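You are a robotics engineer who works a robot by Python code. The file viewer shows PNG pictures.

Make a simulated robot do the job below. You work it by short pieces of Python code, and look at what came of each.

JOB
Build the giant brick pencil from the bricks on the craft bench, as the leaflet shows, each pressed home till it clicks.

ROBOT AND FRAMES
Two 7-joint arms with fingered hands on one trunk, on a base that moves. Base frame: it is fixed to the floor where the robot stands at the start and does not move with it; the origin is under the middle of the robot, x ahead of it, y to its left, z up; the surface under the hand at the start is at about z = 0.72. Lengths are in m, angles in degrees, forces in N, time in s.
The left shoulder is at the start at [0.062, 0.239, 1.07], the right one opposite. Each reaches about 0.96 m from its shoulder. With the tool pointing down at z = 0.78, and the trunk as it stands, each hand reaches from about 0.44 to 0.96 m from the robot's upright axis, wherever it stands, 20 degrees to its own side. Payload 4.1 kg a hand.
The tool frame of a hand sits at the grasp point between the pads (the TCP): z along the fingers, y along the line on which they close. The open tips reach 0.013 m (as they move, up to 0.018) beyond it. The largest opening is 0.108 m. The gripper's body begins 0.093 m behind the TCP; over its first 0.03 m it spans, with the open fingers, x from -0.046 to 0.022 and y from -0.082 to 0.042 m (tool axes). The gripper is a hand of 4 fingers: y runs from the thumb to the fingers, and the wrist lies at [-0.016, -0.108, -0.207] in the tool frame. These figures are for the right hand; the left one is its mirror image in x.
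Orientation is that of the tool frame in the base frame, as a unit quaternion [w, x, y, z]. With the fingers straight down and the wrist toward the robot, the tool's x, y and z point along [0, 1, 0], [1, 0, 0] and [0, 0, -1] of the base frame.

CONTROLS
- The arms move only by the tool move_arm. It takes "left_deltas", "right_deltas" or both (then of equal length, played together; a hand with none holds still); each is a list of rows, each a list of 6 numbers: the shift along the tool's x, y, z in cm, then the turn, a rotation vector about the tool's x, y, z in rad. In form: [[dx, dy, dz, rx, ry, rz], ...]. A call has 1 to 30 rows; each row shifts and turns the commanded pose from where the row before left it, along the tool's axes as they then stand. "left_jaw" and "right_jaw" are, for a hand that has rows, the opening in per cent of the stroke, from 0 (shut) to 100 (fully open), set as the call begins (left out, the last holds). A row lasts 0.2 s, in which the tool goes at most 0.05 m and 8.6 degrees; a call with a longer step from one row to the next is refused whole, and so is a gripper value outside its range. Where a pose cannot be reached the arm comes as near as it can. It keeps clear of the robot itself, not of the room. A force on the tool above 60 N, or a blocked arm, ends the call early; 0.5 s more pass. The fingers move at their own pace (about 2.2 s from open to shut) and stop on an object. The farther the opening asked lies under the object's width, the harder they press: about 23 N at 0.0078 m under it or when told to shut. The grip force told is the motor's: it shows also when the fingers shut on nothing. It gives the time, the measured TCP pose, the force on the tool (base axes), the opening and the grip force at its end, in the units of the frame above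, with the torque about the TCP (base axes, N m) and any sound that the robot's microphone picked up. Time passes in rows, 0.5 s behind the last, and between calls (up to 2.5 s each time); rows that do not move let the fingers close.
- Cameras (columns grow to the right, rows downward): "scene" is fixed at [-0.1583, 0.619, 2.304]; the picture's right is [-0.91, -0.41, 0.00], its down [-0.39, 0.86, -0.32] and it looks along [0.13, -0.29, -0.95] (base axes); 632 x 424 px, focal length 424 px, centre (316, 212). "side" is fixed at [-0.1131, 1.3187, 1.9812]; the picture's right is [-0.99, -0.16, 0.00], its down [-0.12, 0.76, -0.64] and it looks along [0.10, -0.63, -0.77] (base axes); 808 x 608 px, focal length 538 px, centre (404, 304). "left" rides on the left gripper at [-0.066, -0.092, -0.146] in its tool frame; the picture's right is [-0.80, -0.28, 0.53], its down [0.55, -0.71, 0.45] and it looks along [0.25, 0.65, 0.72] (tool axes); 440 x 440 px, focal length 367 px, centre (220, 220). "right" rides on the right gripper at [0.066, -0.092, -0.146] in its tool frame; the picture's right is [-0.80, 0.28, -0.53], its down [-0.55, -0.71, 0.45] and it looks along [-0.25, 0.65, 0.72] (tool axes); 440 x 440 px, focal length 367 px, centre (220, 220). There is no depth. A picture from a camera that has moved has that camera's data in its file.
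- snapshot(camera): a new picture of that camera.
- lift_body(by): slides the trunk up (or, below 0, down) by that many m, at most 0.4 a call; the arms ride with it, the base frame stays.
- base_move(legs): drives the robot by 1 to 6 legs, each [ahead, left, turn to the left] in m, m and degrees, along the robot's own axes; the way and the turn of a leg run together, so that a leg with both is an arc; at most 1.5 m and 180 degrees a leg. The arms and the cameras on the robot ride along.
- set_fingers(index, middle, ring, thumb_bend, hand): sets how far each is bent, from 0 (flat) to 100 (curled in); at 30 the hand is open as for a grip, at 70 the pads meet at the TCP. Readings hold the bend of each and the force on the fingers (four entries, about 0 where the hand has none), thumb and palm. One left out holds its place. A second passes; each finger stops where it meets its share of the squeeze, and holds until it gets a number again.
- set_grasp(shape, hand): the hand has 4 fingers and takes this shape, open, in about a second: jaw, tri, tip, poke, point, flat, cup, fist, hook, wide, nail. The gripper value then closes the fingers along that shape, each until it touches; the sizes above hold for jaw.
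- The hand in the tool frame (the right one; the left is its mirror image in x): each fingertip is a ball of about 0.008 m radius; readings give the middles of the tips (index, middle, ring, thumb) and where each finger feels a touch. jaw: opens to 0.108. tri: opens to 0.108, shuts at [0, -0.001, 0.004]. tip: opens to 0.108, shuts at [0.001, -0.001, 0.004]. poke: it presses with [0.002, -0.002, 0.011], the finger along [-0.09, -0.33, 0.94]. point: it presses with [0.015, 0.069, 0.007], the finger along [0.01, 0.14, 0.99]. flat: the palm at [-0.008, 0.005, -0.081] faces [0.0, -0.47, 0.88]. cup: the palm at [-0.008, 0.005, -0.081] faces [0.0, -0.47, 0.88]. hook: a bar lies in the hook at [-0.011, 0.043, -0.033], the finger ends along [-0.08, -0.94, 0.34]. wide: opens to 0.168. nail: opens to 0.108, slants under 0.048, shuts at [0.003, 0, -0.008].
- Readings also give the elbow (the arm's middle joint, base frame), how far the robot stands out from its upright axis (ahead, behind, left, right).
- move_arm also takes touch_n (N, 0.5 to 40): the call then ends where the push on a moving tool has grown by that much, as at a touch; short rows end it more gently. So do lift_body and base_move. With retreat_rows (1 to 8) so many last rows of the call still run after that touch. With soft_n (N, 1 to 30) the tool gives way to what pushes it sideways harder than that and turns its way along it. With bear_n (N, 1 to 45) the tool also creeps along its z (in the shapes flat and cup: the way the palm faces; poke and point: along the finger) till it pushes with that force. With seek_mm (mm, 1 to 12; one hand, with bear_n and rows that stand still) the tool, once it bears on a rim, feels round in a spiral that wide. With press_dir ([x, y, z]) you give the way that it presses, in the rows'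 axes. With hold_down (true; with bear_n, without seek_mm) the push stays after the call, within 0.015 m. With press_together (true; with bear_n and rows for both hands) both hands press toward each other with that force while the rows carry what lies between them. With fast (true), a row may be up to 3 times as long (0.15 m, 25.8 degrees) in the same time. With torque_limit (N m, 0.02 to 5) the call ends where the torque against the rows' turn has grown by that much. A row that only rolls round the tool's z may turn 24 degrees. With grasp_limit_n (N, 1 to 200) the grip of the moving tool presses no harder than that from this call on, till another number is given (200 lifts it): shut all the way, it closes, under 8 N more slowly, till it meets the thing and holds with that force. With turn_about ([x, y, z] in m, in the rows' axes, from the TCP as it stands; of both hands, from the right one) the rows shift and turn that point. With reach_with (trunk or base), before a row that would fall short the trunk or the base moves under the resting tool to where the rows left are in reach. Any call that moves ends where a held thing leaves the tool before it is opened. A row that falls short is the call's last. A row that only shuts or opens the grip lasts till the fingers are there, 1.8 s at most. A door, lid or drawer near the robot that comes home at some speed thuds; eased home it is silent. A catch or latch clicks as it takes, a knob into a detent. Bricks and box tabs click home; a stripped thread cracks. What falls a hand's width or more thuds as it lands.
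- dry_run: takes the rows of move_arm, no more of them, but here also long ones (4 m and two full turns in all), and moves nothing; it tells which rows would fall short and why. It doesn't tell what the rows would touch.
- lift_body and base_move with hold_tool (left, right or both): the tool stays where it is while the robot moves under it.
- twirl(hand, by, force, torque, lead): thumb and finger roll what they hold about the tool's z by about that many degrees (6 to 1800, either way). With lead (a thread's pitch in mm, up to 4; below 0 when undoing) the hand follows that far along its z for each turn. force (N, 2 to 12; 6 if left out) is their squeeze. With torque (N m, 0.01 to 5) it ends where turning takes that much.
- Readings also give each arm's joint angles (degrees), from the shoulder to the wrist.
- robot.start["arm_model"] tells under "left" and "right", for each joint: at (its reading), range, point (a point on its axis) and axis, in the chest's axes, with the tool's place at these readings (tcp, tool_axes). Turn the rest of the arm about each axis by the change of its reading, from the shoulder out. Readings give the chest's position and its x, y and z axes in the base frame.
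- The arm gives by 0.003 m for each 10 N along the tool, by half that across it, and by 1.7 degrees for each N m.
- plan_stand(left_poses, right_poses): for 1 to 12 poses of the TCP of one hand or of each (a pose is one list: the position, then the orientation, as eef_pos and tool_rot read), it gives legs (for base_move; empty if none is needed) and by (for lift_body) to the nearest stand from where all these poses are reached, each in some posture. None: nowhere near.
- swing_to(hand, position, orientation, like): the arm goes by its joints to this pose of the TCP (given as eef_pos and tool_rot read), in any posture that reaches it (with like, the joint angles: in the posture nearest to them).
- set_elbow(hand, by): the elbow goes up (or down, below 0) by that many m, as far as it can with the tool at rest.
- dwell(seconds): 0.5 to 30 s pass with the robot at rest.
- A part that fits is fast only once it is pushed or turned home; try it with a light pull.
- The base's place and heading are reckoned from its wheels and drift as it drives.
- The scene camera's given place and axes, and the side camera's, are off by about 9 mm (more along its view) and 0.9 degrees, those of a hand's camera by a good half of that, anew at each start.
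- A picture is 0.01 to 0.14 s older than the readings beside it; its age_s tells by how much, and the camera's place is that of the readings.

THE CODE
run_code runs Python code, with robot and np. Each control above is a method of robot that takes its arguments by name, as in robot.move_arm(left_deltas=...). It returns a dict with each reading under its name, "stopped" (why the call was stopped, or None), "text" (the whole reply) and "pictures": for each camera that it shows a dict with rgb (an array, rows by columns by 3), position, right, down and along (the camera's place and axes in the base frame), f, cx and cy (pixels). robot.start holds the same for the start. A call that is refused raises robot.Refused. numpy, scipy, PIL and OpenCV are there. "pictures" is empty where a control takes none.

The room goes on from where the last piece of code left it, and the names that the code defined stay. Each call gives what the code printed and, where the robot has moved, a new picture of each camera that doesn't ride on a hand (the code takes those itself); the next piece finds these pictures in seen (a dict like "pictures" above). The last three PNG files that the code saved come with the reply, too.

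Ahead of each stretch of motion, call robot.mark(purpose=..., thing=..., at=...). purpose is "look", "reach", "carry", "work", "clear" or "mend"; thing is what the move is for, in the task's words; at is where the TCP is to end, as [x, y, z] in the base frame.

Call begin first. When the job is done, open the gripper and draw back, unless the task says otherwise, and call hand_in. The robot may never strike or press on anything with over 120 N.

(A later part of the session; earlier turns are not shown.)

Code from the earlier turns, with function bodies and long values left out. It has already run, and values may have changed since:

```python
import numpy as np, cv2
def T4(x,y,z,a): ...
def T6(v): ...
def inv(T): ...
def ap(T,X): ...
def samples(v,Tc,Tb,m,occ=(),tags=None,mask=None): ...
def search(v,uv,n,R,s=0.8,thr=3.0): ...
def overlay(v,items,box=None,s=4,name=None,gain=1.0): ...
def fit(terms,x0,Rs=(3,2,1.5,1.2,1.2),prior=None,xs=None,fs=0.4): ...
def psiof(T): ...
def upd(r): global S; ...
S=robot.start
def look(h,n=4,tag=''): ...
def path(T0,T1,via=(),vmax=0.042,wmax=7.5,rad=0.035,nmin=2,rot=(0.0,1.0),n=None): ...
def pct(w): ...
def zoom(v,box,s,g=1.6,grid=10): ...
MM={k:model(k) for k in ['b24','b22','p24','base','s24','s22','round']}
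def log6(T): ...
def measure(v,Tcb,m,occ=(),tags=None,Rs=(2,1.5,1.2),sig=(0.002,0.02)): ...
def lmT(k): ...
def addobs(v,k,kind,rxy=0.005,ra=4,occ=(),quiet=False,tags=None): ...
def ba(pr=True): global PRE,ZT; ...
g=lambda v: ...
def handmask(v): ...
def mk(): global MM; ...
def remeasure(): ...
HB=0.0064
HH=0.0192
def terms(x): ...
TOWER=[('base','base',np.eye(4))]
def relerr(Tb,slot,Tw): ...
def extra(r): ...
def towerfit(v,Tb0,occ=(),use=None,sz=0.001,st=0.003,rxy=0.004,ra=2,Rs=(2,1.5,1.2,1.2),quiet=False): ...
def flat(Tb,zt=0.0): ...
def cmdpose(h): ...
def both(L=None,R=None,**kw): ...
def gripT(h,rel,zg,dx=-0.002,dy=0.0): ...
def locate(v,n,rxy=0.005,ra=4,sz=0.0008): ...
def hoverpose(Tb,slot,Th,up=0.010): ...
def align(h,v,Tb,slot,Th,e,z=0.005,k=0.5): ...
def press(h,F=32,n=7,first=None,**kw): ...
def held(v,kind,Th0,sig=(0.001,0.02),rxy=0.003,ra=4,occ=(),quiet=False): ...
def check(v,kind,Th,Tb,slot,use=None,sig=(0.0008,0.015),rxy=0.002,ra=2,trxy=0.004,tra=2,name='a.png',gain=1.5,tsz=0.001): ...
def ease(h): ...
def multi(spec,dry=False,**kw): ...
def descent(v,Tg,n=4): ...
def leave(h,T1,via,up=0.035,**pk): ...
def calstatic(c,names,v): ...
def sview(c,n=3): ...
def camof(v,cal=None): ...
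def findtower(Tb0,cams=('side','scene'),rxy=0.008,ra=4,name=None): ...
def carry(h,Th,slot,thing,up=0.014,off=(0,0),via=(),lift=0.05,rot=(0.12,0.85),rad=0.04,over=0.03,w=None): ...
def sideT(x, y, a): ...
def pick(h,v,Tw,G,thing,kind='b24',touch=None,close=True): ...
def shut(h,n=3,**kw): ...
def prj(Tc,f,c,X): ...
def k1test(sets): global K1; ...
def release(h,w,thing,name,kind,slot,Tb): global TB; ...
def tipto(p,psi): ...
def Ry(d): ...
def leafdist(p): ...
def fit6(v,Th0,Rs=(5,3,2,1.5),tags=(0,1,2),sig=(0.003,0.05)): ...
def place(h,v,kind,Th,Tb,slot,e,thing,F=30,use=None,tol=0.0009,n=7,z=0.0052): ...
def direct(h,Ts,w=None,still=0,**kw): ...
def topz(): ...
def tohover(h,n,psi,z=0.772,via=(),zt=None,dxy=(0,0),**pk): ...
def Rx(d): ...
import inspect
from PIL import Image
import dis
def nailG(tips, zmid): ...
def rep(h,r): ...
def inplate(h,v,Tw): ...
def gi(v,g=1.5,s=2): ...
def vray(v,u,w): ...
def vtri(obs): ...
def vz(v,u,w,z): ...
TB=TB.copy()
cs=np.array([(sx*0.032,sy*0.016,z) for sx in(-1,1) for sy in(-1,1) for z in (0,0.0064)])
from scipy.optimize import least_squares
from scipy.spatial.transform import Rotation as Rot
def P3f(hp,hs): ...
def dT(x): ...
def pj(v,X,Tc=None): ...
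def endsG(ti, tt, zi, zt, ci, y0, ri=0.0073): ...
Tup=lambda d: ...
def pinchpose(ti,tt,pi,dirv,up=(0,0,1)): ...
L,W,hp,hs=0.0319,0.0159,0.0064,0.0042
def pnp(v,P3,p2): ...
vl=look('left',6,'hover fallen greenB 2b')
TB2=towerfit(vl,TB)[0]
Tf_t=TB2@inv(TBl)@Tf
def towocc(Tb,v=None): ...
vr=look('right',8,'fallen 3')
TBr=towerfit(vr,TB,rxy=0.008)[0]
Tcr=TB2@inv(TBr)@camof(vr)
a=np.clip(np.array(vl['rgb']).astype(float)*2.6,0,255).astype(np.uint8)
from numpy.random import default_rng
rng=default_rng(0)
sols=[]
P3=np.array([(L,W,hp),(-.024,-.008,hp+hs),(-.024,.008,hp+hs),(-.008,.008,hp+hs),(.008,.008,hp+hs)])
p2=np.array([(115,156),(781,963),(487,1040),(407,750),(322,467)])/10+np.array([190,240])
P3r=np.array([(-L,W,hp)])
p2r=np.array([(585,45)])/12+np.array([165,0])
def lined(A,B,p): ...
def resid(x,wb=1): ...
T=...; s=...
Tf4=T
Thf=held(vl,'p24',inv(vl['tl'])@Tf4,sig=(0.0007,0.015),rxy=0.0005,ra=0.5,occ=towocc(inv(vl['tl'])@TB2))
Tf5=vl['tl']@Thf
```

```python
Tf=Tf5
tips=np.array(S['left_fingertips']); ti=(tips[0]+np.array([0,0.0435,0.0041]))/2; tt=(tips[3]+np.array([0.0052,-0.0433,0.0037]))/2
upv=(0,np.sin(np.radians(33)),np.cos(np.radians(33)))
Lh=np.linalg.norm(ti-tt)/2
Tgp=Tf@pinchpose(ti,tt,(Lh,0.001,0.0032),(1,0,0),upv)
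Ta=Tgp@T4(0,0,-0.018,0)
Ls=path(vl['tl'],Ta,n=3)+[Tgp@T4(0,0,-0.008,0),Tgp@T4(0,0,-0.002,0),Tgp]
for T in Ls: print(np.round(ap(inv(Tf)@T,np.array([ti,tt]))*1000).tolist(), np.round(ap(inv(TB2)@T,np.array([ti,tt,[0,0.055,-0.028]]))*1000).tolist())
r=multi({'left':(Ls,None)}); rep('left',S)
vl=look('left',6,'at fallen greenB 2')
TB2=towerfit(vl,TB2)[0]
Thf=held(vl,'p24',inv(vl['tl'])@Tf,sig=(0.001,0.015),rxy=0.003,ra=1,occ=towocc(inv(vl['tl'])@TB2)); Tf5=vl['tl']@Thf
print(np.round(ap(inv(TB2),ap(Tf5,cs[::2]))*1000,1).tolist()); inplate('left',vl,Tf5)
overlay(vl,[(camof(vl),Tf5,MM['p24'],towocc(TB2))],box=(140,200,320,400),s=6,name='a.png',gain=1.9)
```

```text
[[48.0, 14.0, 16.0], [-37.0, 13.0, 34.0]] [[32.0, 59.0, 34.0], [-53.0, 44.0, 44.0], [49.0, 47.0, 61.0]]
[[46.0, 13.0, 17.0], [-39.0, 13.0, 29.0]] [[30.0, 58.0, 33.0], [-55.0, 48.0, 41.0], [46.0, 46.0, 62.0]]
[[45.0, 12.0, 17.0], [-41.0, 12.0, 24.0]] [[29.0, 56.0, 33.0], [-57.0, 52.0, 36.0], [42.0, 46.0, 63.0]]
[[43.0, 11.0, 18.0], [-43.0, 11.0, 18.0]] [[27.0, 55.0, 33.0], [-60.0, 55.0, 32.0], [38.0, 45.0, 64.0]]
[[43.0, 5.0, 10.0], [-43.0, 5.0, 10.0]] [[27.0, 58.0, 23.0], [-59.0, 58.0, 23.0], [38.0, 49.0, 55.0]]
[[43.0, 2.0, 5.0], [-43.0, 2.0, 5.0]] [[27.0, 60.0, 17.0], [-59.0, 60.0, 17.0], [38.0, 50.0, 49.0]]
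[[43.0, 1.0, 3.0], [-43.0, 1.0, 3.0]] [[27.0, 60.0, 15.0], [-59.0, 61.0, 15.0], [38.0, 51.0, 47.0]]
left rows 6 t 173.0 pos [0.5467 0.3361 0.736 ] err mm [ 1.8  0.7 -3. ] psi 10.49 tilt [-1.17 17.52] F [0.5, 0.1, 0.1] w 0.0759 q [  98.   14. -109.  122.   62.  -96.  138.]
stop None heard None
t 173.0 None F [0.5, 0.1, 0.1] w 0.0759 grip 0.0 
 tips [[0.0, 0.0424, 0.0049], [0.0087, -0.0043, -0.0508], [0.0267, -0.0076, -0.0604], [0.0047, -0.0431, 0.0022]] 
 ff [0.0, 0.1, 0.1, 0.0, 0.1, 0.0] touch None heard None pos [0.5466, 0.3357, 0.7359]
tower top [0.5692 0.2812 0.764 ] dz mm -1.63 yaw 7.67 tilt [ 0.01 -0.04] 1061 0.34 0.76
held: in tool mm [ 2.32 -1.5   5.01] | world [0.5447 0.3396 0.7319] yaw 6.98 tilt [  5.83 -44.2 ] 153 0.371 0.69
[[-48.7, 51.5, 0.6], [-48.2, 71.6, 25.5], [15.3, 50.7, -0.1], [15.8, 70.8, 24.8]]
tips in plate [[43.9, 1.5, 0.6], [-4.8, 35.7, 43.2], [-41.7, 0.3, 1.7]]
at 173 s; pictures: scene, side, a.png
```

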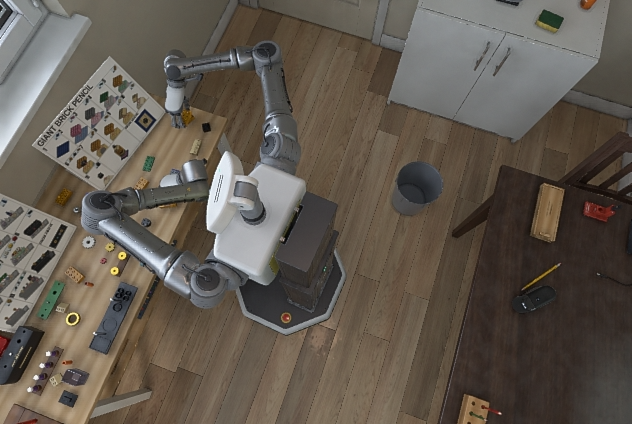

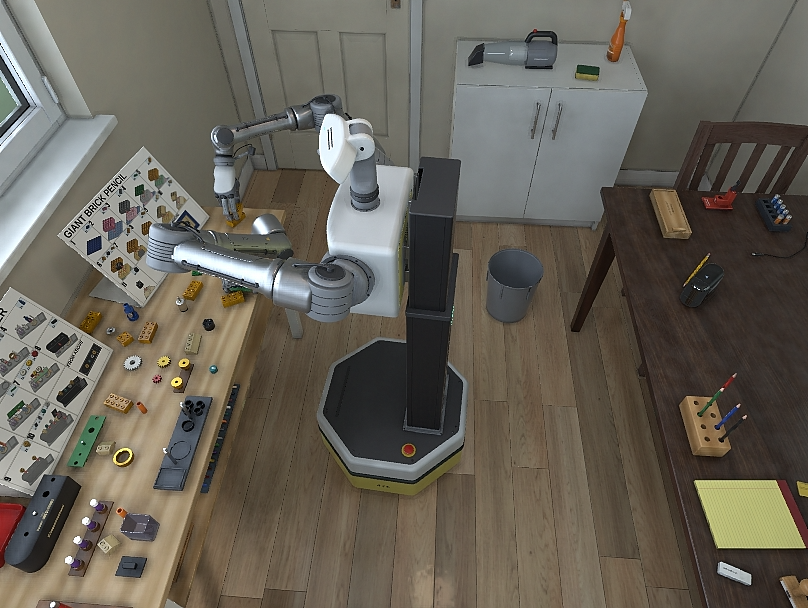

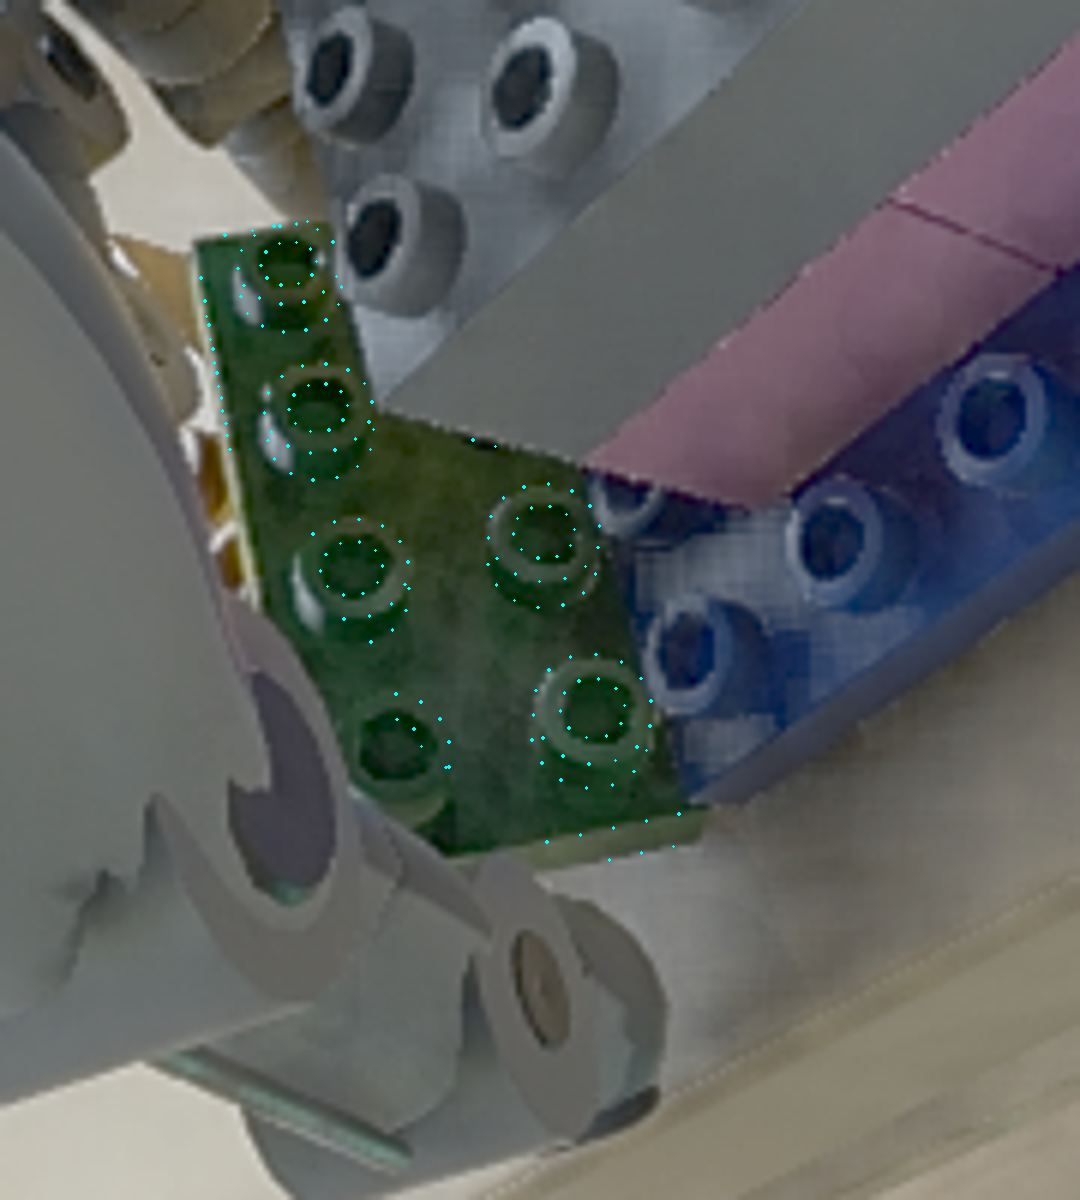

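```python
Tf=Tf5
d=Tf[:3,:3]@np.array([-0.001,0,0.0016])
T1=vl['tl'].copy(); T1[:3,3]+=d
r=direct('left',[vl['tl'],T1])
vl=look('left',4,'at fallen greenB 3')
Thf=held(vl,'p24',inv(vl['tl'])@Tf,sig=(0.001,0.015),rxy=0.002,ra=1,occ=towocc(inv(vl['tl'])@TB2)); Tf5=vl['tl']@Thf
inplate('left',vl,Tf5)
z_=ap(inv(Thf),np.array([ti,tt]))*1000; print(np.round(z_,1))
if np.all(np.abs(z_[:,2]-2.8)<1.9):
    r=robot.move_arm(left_deltas=[[0]*6]*3,left_jaw=pct(0.05),grasp_limit_n=8); upd(r); rep('left',r)
    vl=look('left',4,'grip fallen greenB 3')
    Thf=held(vl,'p24',Thf,sig=(0.001,0.03),rxy=0.003,ra=3,occ=towocc(inv(vl['tl'])@TB2)); Tf5=vl['tl']@Thf
    inplate('left',vl,Tf5)
    overlay(vl,[(camof(vl),Tf5,MM['p24'],towocc(TB2))],box=(140,200,320,400),s=6,name='a.png',gain=1.9)
```

```text
left rows 1 t 173.7 pos [0.5457 0.3339 0.7378] psi 10.56 F [-0.4, 0.2, 0.0] w 0.0759 stop None heard None
held: in tool mm [ 4.26 -0.63  6.94] | world [0.5441 0.3399 0.7325] yaw 7.23 tilt [  6.05 -44.27] 152 0.35 0.73
tips in plate [[43.1, 0.9, 3.5], [-5.8, 35.2, 45.8], [-42.5, -0.3, 4.3]]
[[ 43.7   1.1   3.8]
 [-42.6  -0.5   3.5]]
t 175.4 None F [-0.3, -0.4, -0.6] w 0.0609 grip 8.0 
 tips [[-0.001, 0.0362, 0.0041], [0.0086, -0.004, -0.0614], [0.0276, -0.0071, -0.0691], [0.004, -0.0378, 0.0033]] 
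 ff [7.0, 0.1, 0.0, 0.1, 7.2, 0.0] touch [[-0.0011, 0.0309, 0.0038], None, None, [0.0032, -0.0328, 0.0029]] heard None pos [0.5455, 0.3332, 0.7374]
held: in tool mm [ 4.1  -0.97  6.41] | world [0.5439 0.3397 0.7329] yaw 6.91 tilt [  5.51 -44.92] 148 0.38 0.72
tips in plate [[37.4, -0.3, 3.9], [-4.7, 41.7, 53.5], [-36.8, -0.9, 3.5]]
touch in plate [[32.1, -0.5, 4.3], [-31.7, -1.0, 4.2]]
at 175 s; pictures: scene, side, a.png
```

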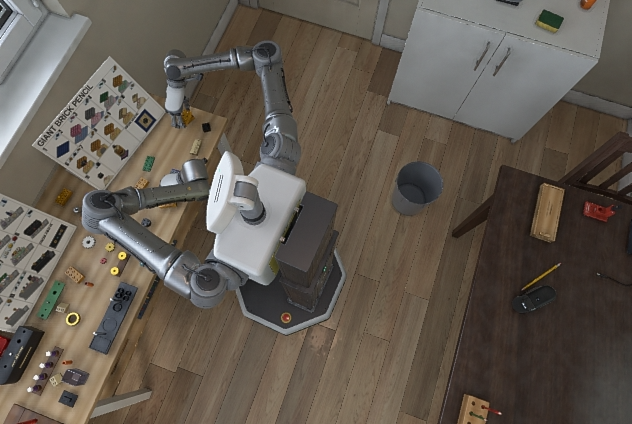

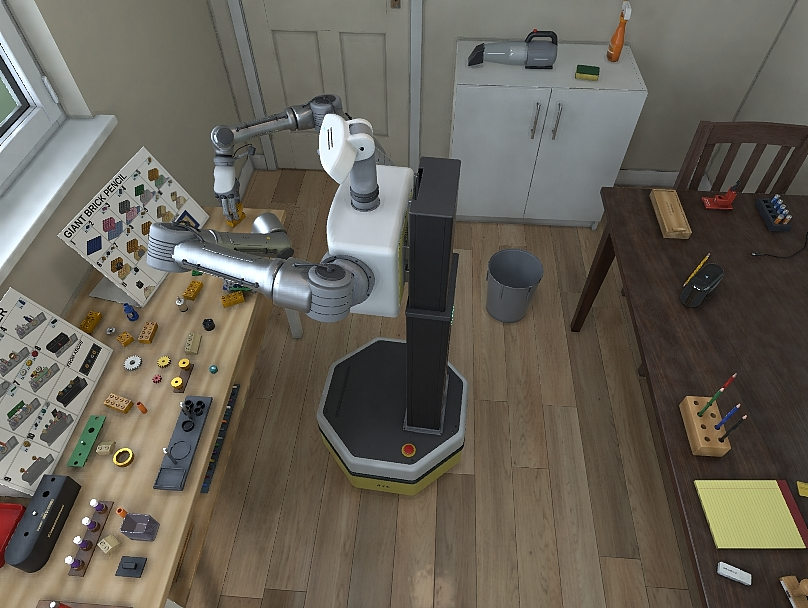

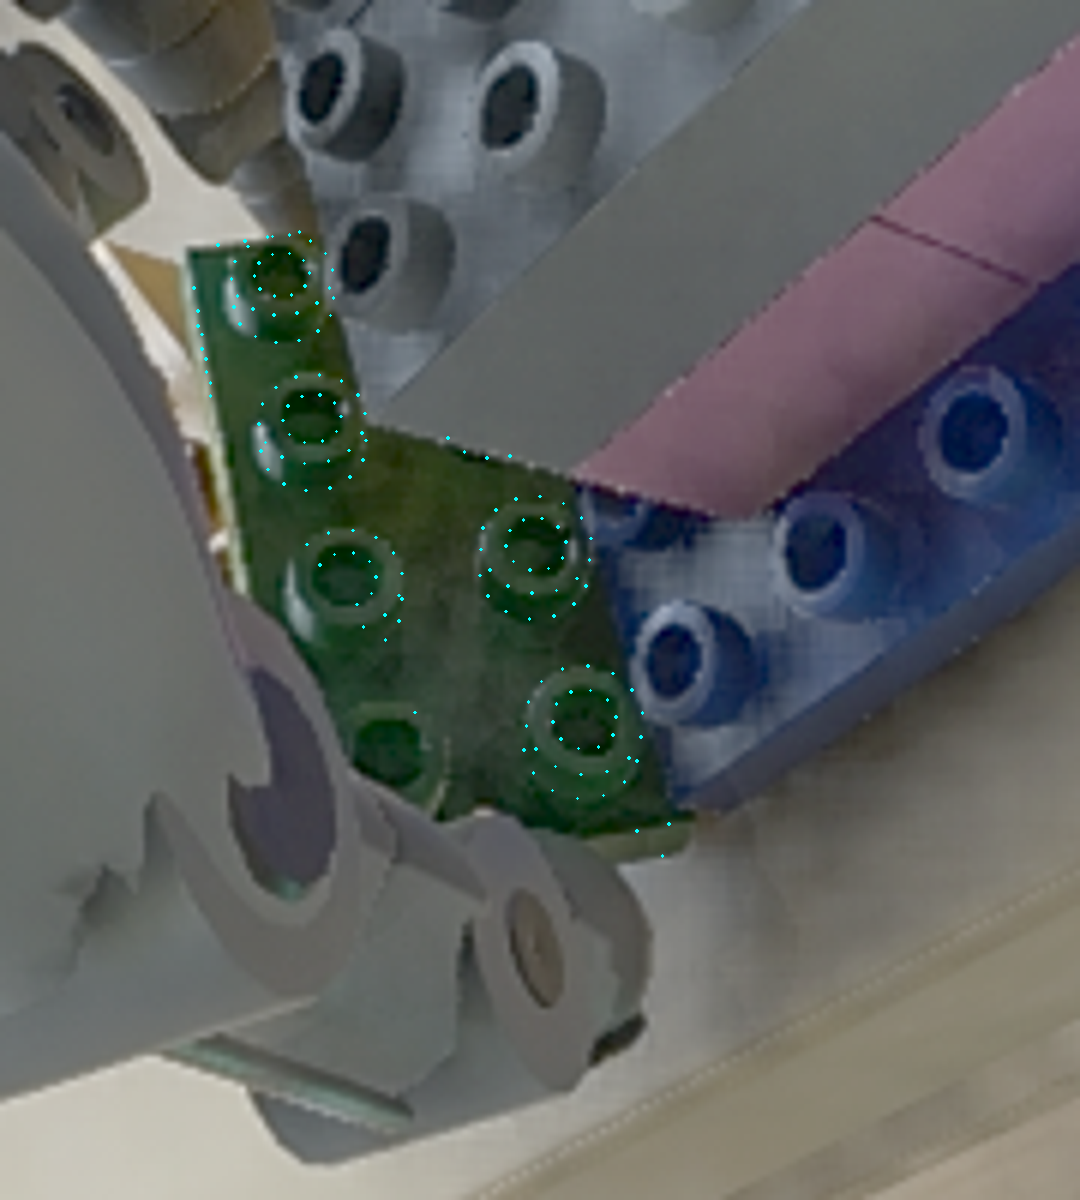

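```python
ThL=Thf.copy()
TB=TB.copy(); TB[:2,3]=TB2[:2,3]; TB[:3,:3]=T4(0,0,0,7.5)[:3,:3]
slot=T4(0,-0.016,HB+2*HH,0)
Tg=TB@slot@T4(0,0,0.012,0)@inv(ThL)
T0=vl['tl']
Ls=path(T0,Tg,via=[(T0[0,3]+0.002,T0[1,3]+0.003,0.792),(Tg[0,3]-0.003,Tg[1,3]+0.012,0.793)],rad=0.025,rot=(0.2,0.8),vmax=0.025,wmax=7.5)
for T in Ls: 
    c=ap(inv(TB)@T@ThL,cs)*1000; print(np.round(T[:3,3],3),round(psiof(T)),'w',np.round([c[:,1].min(),c[:,1].max()]),'zmin',round(c[:,2].min(),1),np.round(c[[0,4]],0).tolist())
multi({'left':(Ls,None)},dry=True)
```

```text
[0.546 0.334 0.738] 11 w [46. 71.] zmin 0.1 [[-50.0, 52.0, 0.0], [14.0, 51.0, 0.0]]
[0.546 0.334 0.746] 11 w [46. 72.] zmin 8.4 [[-49.0, 52.0, 8.0], [15.0, 52.0, 8.0]]
[0.547 0.335 0.764] 11 w [47. 73.] zmin 26.2 [[-48.0, 53.0, 26.0], [16.0, 52.0, 26.0]]
[0.547 0.335 0.774] 11 w [45. 74.] zmin 36.8 [[-48.0, 50.0, 37.0], [16.0, 50.0, 37.0]]
[0.549 0.333 0.783] 11 w [41. 71.] zmin 47.1 [[-47.0, 45.0, 47.0], [17.0, 45.0, 47.0]]
[0.552 0.326 0.79 ] 11 w [33. 64.] zmin 54.8 [[-45.0, 37.0, 55.0], [19.0, 36.0, 55.0]]
[0.555 0.317 0.792] 12 w [23. 55.] zmin 58.8 [[-43.0, 25.0, 59.0], [21.0, 25.0, 59.0]]
[0.558 0.308 0.792] 12 w [12. 45.] zmin 60.7 [[-40.0, 14.0, 61.0], [24.0, 14.0, 61.0]]
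[0.562 0.299 0.793] 12 w [ 2. 35.] zmin 62.6 [[-38.0, 3.0, 63.0], [26.0, 3.0, 63.0]]
[0.565 0.289 0.792] 12 w [-8. 24.] zmin 64.2 [[-36.0, -8.0, 64.0], [28.0, -8.0, 64.0]]
[0.571 0.273 0.789] 12 w [-25.   7.] zmin 61.0 [[-33.0, -25.0, 61.0], [31.0, -25.0, 61.0]]
[0.572 0.266 0.784] 12 w [-32.   0.] zmin 56.8 [[-32.0, -32.0, 57.0], [32.0, -32.0, 57.0]]
every row is in reach
left fingertips at the last pose, as now bent (base frame): [[0.607, 0.271, 0.78], [0.56, 0.307, 0.83], [0.553, 0.325, 0.826], [0.534, 0.26, 0.781]]
at 175 s; pictures: scene, side
```

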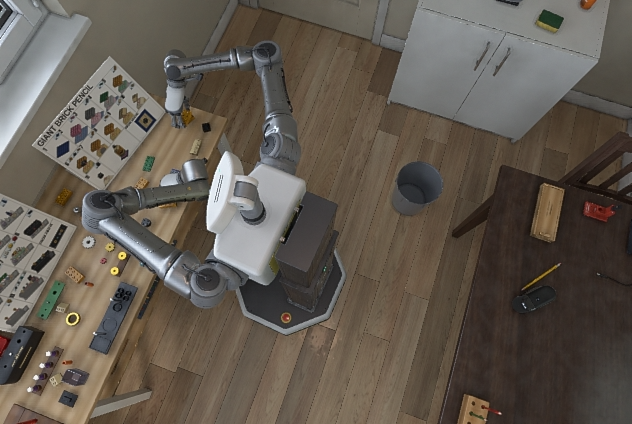

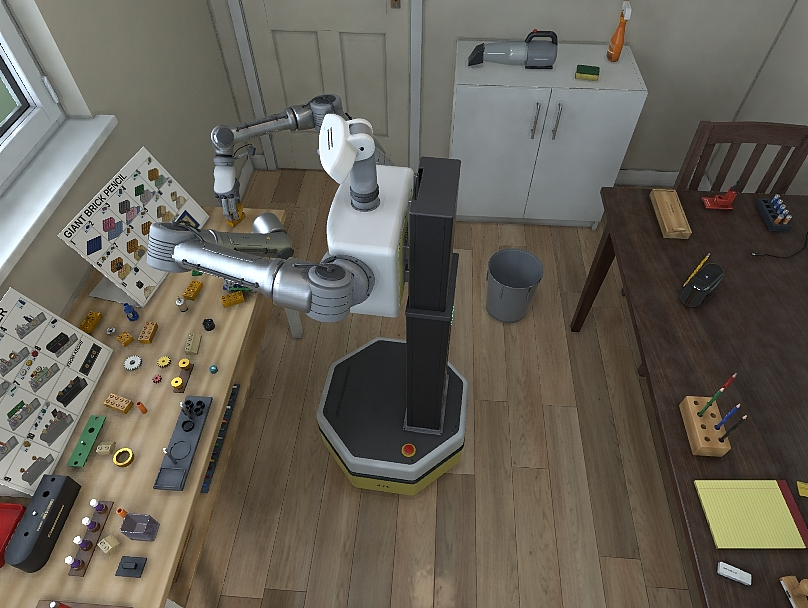

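```python
Ls=path(T0,Tg,via=[(T0[0,3]+0.002,T0[1,3]+0.003,0.797),(Tg[0,3]-0.002,Tg[1,3]+0.010,0.796)],rad=0.025,rot=(0.2,0.8),vmax=0.025,wmax=7.5)
robot.mark(purpose='carry',thing='green 2x4 plate',at=[float(x) for x in (TB@slot@inv(ThL))[:3,3]])
r=multi({'left':(Ls,None)}); rep('left',S)
vl=look('left',6,'hover place greenB')
ThL,Tb,e=check(vl,'p24',ThL,TB,slot,sig=(0.001,0.05),rxy=0.002,ra=3)
```

```text
left rows 11 t 178.1 pos [0.5712 0.2673 0.7855] err mm [-1.1  1.5  1. ] psi 11.55 tilt [  5.26 -31.93] F [0.1, -0.3, 0.0] w 0.0609 q [ 73.  31. -97. 130.  14. -82. 150.]
stop None heard None
t 178.1 None F [0.1, -0.3, 0.0] w 0.0609 grip 8.5 
 tips [[-0.001, 0.0362, 0.0041], [0.0095, -0.0039, -0.0641], [0.0268, -0.0041, -0.071], [0.004, -0.0378, 0.0033]] 
 ff [7.1, 0.0, 0.0, 0.0, 7.0, 0.0] touch [[0.0, 0.0306, 0.0035], None, None, [0.0033, -0.0316, 0.0032]] heard None pos [0.5702, 0.2665, 0.7863]
held: in tool mm [ 5.08 -3.19  5.97] | world [0.5677 0.2674 0.7778] yaw 7.56 tilt [ 1.28 -1.62] 160 0.389 0.73
tower top [0.569  0.2809 0.7634] dz mm -1.49 yaw 7.44 tilt [-0.   -0.01] 334 0.316 0.78
brick vs its place: mm [-2.99  2.81 14.35] deg [1.76 1.06 0.11]
at 178 s; pictures: scene, side, a.png
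```

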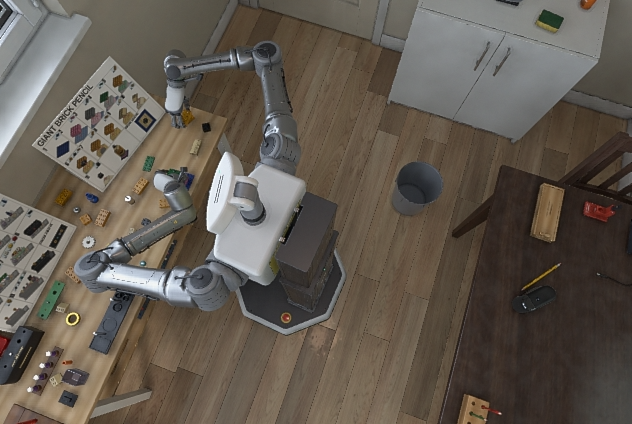

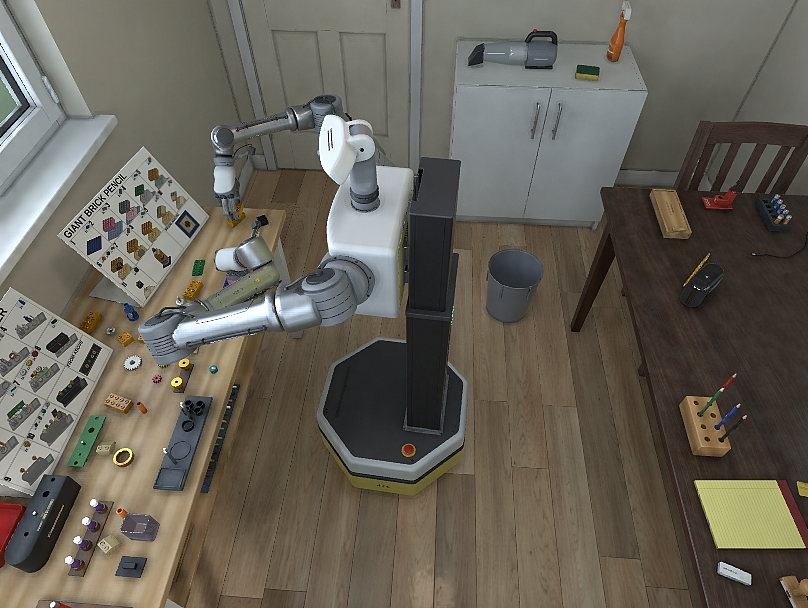

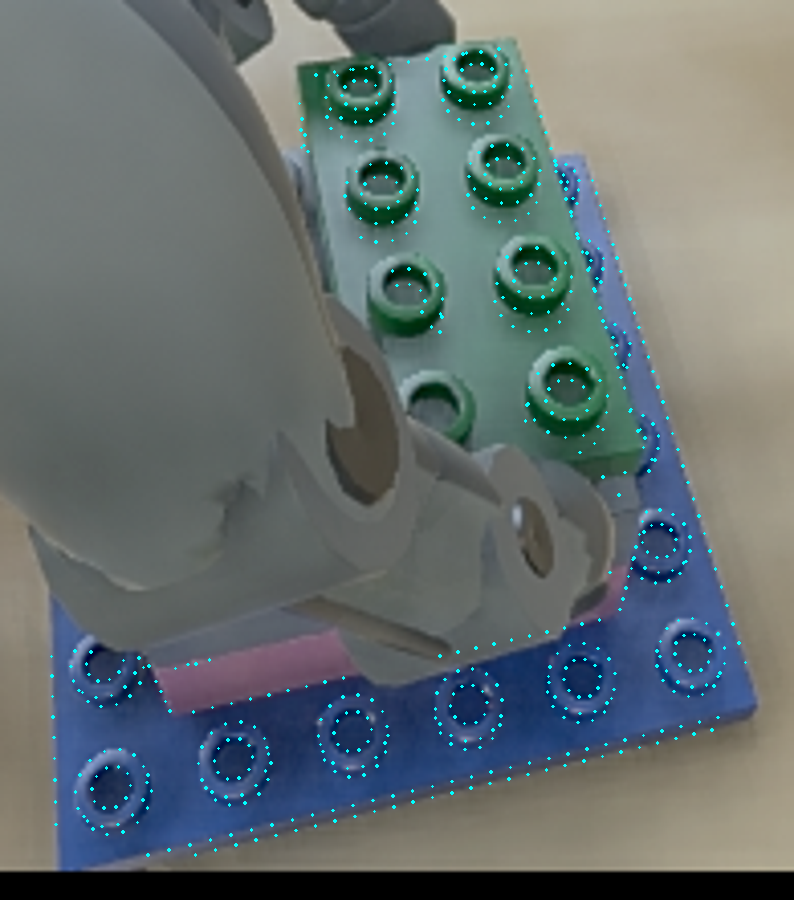

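```python
a=np.clip(np.array(vl['rgb']).astype(float)*1.6,0,255).astype(np.uint8)
Image.fromarray(a[228:368,165:285]).resize((1080,1260),Image.BICUBIC).save('l.png')
vr=look('right',8,'hover greenB from right')
a=np.clip(np.array(vr['rgb']).astype(float)*1.4,0,255).astype(np.uint8)
Image.fromarray(a[0:145,155:320]).resize((1320,1160),Image.BICUBIC).save('r.png')
```

```text
at 178 s; pictures: l.png, r.png
```

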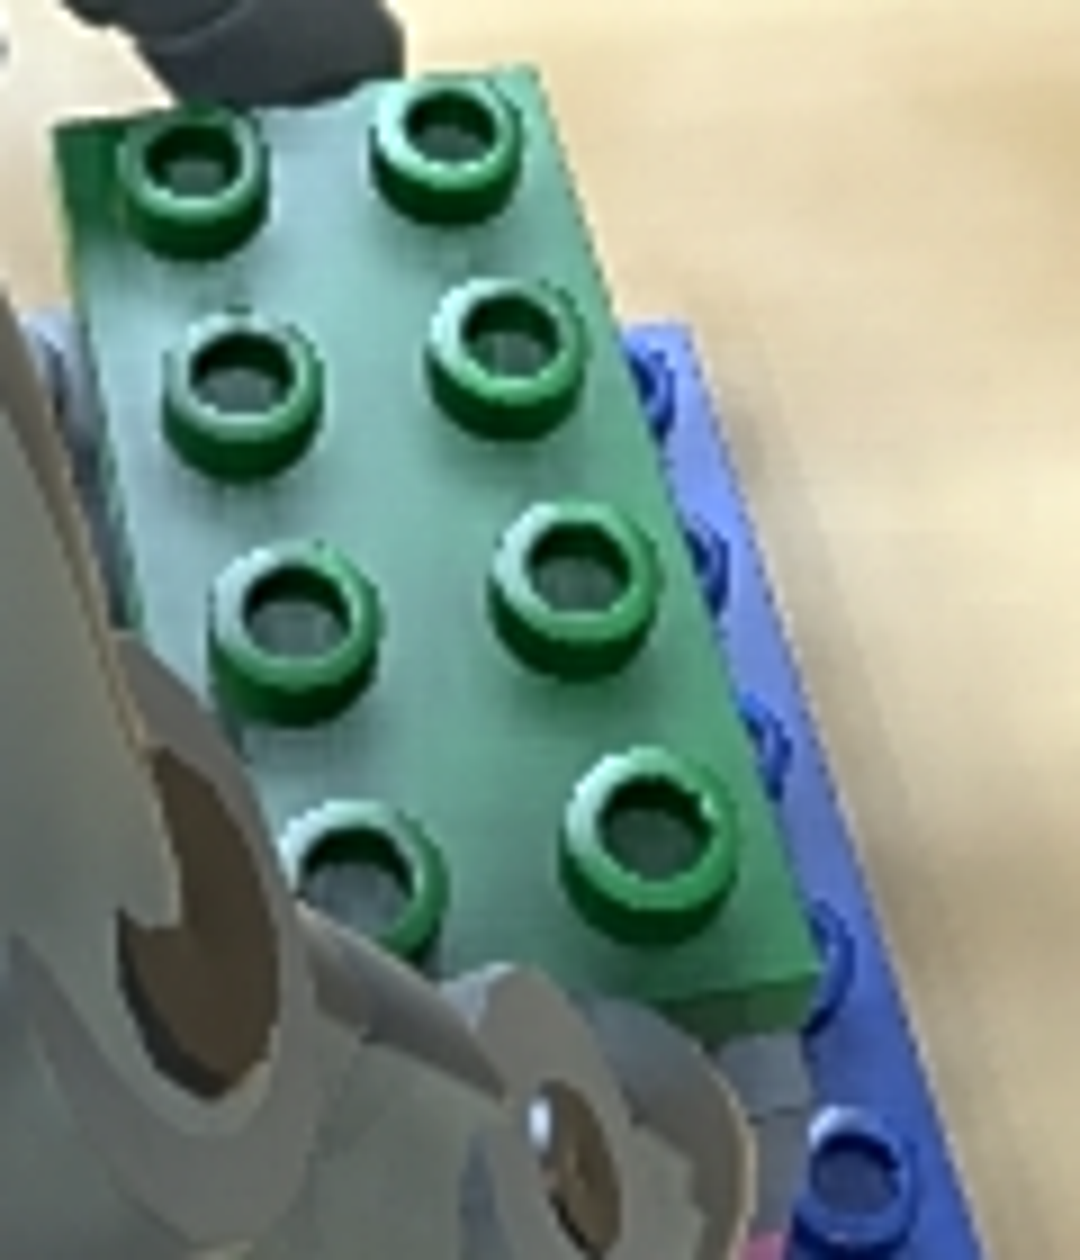

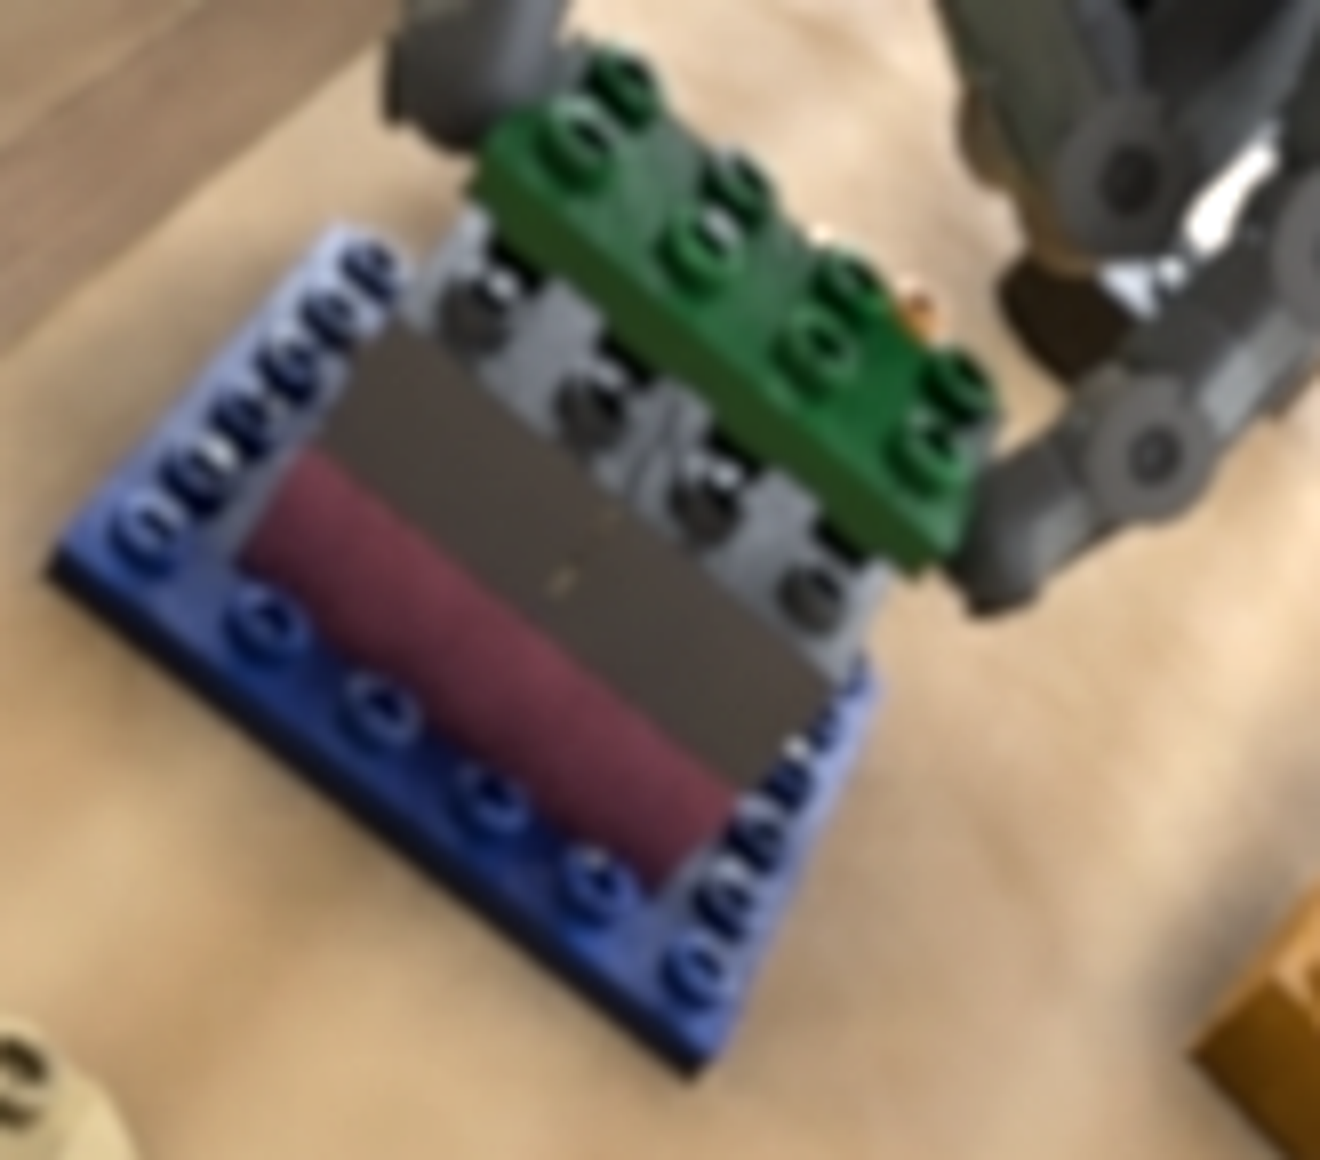

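```python
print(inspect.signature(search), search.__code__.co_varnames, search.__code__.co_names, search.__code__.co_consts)
o=samples(vl,camof(vl),vl['tl']@ThL,MM['p24'])
print([ (type(x),getattr(x,'shape',None)) for x in o])
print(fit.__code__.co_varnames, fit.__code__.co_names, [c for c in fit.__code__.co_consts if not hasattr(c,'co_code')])
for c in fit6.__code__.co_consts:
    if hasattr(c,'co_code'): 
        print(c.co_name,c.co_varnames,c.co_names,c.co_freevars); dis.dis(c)
```

```text
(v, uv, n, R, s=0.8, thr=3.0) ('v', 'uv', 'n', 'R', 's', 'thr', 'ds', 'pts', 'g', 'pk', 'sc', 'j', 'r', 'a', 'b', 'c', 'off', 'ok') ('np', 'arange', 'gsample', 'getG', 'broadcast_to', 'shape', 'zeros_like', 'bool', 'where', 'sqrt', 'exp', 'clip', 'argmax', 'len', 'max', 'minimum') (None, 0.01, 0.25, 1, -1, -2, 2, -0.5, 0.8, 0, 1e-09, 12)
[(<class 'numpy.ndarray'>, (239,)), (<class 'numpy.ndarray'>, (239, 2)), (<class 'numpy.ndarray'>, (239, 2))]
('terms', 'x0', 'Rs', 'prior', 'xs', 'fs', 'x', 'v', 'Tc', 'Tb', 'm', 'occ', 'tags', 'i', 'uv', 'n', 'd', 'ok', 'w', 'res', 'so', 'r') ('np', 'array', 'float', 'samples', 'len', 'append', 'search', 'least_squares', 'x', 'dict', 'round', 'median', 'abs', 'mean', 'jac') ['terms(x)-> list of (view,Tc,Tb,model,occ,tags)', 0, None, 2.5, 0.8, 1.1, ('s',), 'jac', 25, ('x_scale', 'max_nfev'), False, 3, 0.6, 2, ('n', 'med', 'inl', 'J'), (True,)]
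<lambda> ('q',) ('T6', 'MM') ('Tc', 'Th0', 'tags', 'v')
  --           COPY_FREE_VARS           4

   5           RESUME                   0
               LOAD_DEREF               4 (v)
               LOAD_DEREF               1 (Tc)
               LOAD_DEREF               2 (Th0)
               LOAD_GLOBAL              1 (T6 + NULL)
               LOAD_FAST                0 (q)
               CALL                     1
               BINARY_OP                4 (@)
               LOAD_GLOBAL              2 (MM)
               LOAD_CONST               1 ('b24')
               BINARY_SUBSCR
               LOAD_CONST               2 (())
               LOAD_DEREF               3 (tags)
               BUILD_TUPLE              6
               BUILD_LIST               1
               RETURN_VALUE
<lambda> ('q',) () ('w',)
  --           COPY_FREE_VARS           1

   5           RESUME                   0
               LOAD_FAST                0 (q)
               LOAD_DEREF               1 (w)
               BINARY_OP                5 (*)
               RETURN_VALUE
at 178 s; pictures: none, as the robot has not moved
```

```python
def joint(views,kind,Trel,Tb0s=None,sig=(0.003,0.05),Rs=(2,1.5,1.2,1.2),use=None,tags=None,boxes=None,name='a.png',slot=None,tilt=0.003,extra_occ=()):
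    """pose of one brick relative to the tower from several pictures"""
    m=MM[kind]; its=[t for t in TOWER if use is None or t[0] in use]
    if Tb0s is None: Tb0s=[towerfit(v,TB,rxy=0.008,quiet=True)[0] for v in views]
    Tcs=[camof(v) for v in views]
    piv=T4(0,0,float(Trel[2,3]),0)
    def tb(x,k): return Tb0s[k]@piv@T6(x[6+6*k:12+6*k])@inv(piv)
    def terms(x):
        out=[]
        for k,v in enumerate(views):
            Tb=tb(x,k); Tp=Tb@Trel@T6(x[:6]); occ=[(MM[t[1]],Tb@t[2]) for t in TOWER]
            out.append((v,Tcs[k],Tp,m,occ,tags))
            for t in its: out.append((v,Tcs[k],Tb@t[2],MM[t[1]],[(MM[q[1]],Tb@q[2]) for q in TOWER if q is not t]+[(m,Tp)],None))
        return out
    w=np.r_[[1/sig[0]]*3,[1/sig[1]]*3,np.tile([1/0.003]*3+[1/tilt,1/tilt,1/0.02],len(views))]
    x,info=fit(terms,np.zeros(6+6*len(views)),Rs=Rs,prior=lambda q:q*w,xs=np.tile([0.001]*3+[0.01]*3,1+len(views)))
    Tr=Trel@T6(x[:6]); Tbs=[tb(x,k) for k in range(len(views))]
    if slot is not None:
        E=inv(slot)@Tr; print('vs slot mm',np.round(E[:3,3]*1000,2),'deg',np.round(np.degrees(Rot.from_matrix(E[:3,:3]).as_rotvec()),2),info['n'],info['med'],info['inl'])
    ims=[]
    for k,v in enumerate(views):
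        Tp=Tbs[k]@Tr; occ=[(MM[t[1]],Tbs[k]@t[2]) for t in TOWER]
        c=pj(v,Tp[None,:3,3])[0]; d=np.linalg.norm(Tp[:3,3]-Tcs[k][:3,3]); hw=int(v['f']*0.05/d)
        box=(int(c[0]-hw),int(c[1]-hw),int(c[0]+hw),int(c[1]+hw))
        items=[(Tcs[k],Tp,m,occ)]+[(Tcs[k],Tbs[k]@t[2],MM[t[1]],[(MM[q[1]],Tbs[k]@q[2]) for q in TOWER if q is not t]+[(m,Tp)]) for t in its]
        overlay(v,items,box=box,s=max(2,int(800/(2*hw))),name='_o.png',gain=1.5); ims.append(Image.open('_o.png').copy())
    W_=sum(i.width for i in ims); im=Image.new('RGB',(W_,max(i.height for i in ims))); x0=0
    for i in ims: im.paste(i,(x0,0)); x0+=i.width
    im.save(name)
    import os; os.remove('_o.png')
    return Tr,Tbs
Tr0=inv(Tb)@vl['tl']@Thf
print(np.round((inv(slot)@Tr0)[:3,3]*1000,1))
Tr,Tbs=joint([vl,vr],'p24',Tr0,slot=slot)
ThL=inv(vl['tl'])@Tbs[0]@Tr; print(np.round(ThL[:3,3]*1000,1))
```

```text
[-0.7  1.9 14.5]
vs slot mm [-0.91  2.65 14.79] deg [4.39 0.75 0.78] 1264 0.318 0.76
[ 4.8 -1.   6.1]
at 178 s; pictures: a.png
```

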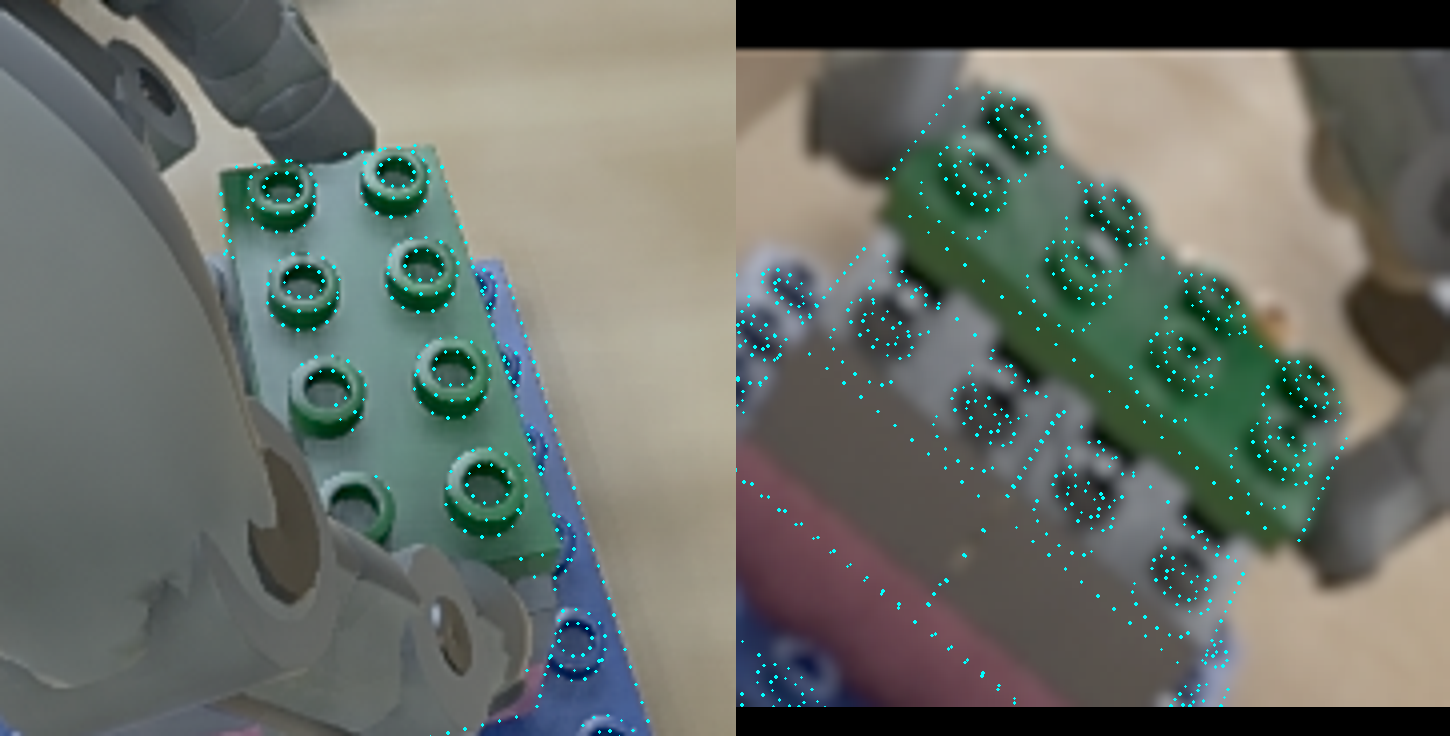

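```python
P3=np.array([(-48,-48,6.4),(-48,-48,0),(48,-48,6.4),(48,-48,0),(-32,-32,44.8),(32,-32,44.8),(-32,-32,6.4),(32,-32,6.4),(-48,48,6.4)])/1000
p2=np.array([(58,545),(45,575),(712,1048),(693,1080),(393,315),(835,685),(232,560),(657,892),(345,222)])/8+np.array([155,0])
def resid(x): return np.r_[(pj(vr,ap(TB@T6(x),P3))-p2).ravel()/0.5,x[3:5]/0.005]
s=least_squares(resid,np.zeros(6),x_scale=[1e-3]*3+[0.01]*3); print(np.round(s.x,4),np.round(s.fun,1))
TBr=TB@T6(s.x)
Tr,Tbs=joint([vl,vr],'p24',Tr,Tb0s=[Tbs[0],TBr],slot=slot,Rs=(1.5,1.2,1.0,1.0))
ThL=inv(vl['tl'])@Tbs[0]@Tr; print(np.round(ThL[:3,3]*1000,1)); TBr=Tbs[1]; print(np.round(TBr[:3,3],4))
```

```text
[ 0.0025  0.0081 -0.0039  0.0058 -0.0031 -0.0004] [ 2.4 -2.  -0.1  0.7  1.5 -0.  -1.2 -0.2 -0.4 -1.1  0.5 -0.3 -0.3  1.3
 -1.8  1.7 -1.   0.2  1.2 -0.6]
vs slot mm [-0.41  2.48 13.91] deg [4.19 0.22 0.88] 1380 0.313 0.81
[ 5.  -0.5  6.8]
[0.5713 0.2841 0.7194]
at 178 s; pictures: a.png
```

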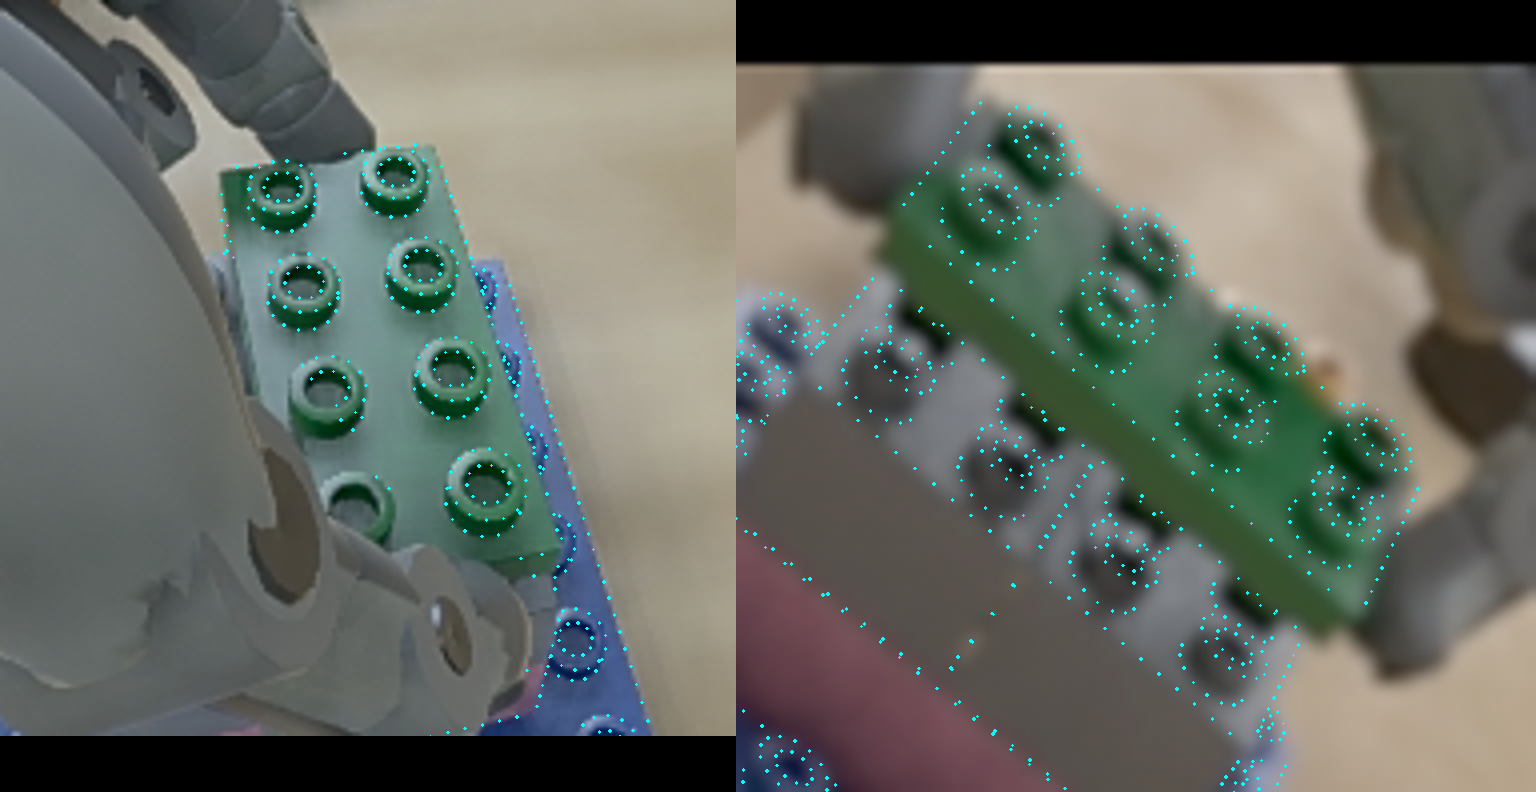

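```python
P3l=np.array([(x,y,hp+hs) for x,y in[(.024,.008),(.024,-.008),(.008,.008),(.008,-.008),(-.008,.008),(-.008,-.008),(-.024,-.008)]]+[(L,W,hp),(L,-W,hp),(-L,-W,hp),(-L,-W,0)])
p2l=np.array([(192,155),(449,128),(242,375),(509,338),(296,607),(577,572),(652,822),(52,127),(537,66),(822,968),(805,1028)])/9+np.array([165,228])
P3r=np.array([(-L,-W,hp),(-L,-W,0),(L,-W,hp),(L,-W,0)]); p2r=np.array([(488,150),(468,192),(940,552),(915,583)])/8+np.array([155,0])
def resid(x): 
    T=Tr@T6(x); return np.r_[(pj(vl,ap(Tbs[0]@T,P3l))-p2l).ravel()/0.3,(pj(vr,ap(Tbs[1]@T,P3r))-p2r).ravel()/0.5]
s=least_squares(resid,np.zeros(6),x_scale=[1e-3]*3+[0.01]*3); print(np.round(s.x,4),np.round(s.fun,1))
Tr1=Tr@T6(s.x); E=inv(slot)@Tr1; print(np.round(E[:3,3]*1000,2),np.round(np.degrees(Rot.from_matrix(E[:3,:3]).as_rotvec()),2))
Tr,Tbs=joint([vl,vr],'p24',Tr1,Tb0s=Tbs,slot=slot,Rs=(1.2,1.0,1.0))
ThL=inv(vl['tl'])@Tbs[0]@Tr; print(np.round(ThL[:3,3]*1000,1)); TBr=Tbs[1]
print(np.round(ap(inv(ThL),np.array([p for p in S['left_touch'] if p is not None]))*1000,1))
```

```text
[-0.0001  0.0002  0.0001 -0.0033  0.0184 -0.0088] [ 0.9  2.2  0.4  0.6 -0.3 -0.9  0.3 -0.9 -1.   0.7 -0.3 -2.4 -0.4  0.4
 -1.7 -1.5 -0.1 -0.4  1.2  1.9  0.4  0.1  0.8 -1.4 -2.1  0.1  2.1  0.8
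 -0.8  2.9]
[-0.48  2.63 14.01] [3.99 1.29 0.42]
vs slot mm [-0.38  2.44 13.77] deg [4.06 0.19 0.84] 1369 0.299 0.82
[ 5.  -0.5  6.8]
[[ 31.3  -0.2   4.9]
 [-31.   -0.8   4.8]]
at 178 s; pictures: a.png
```

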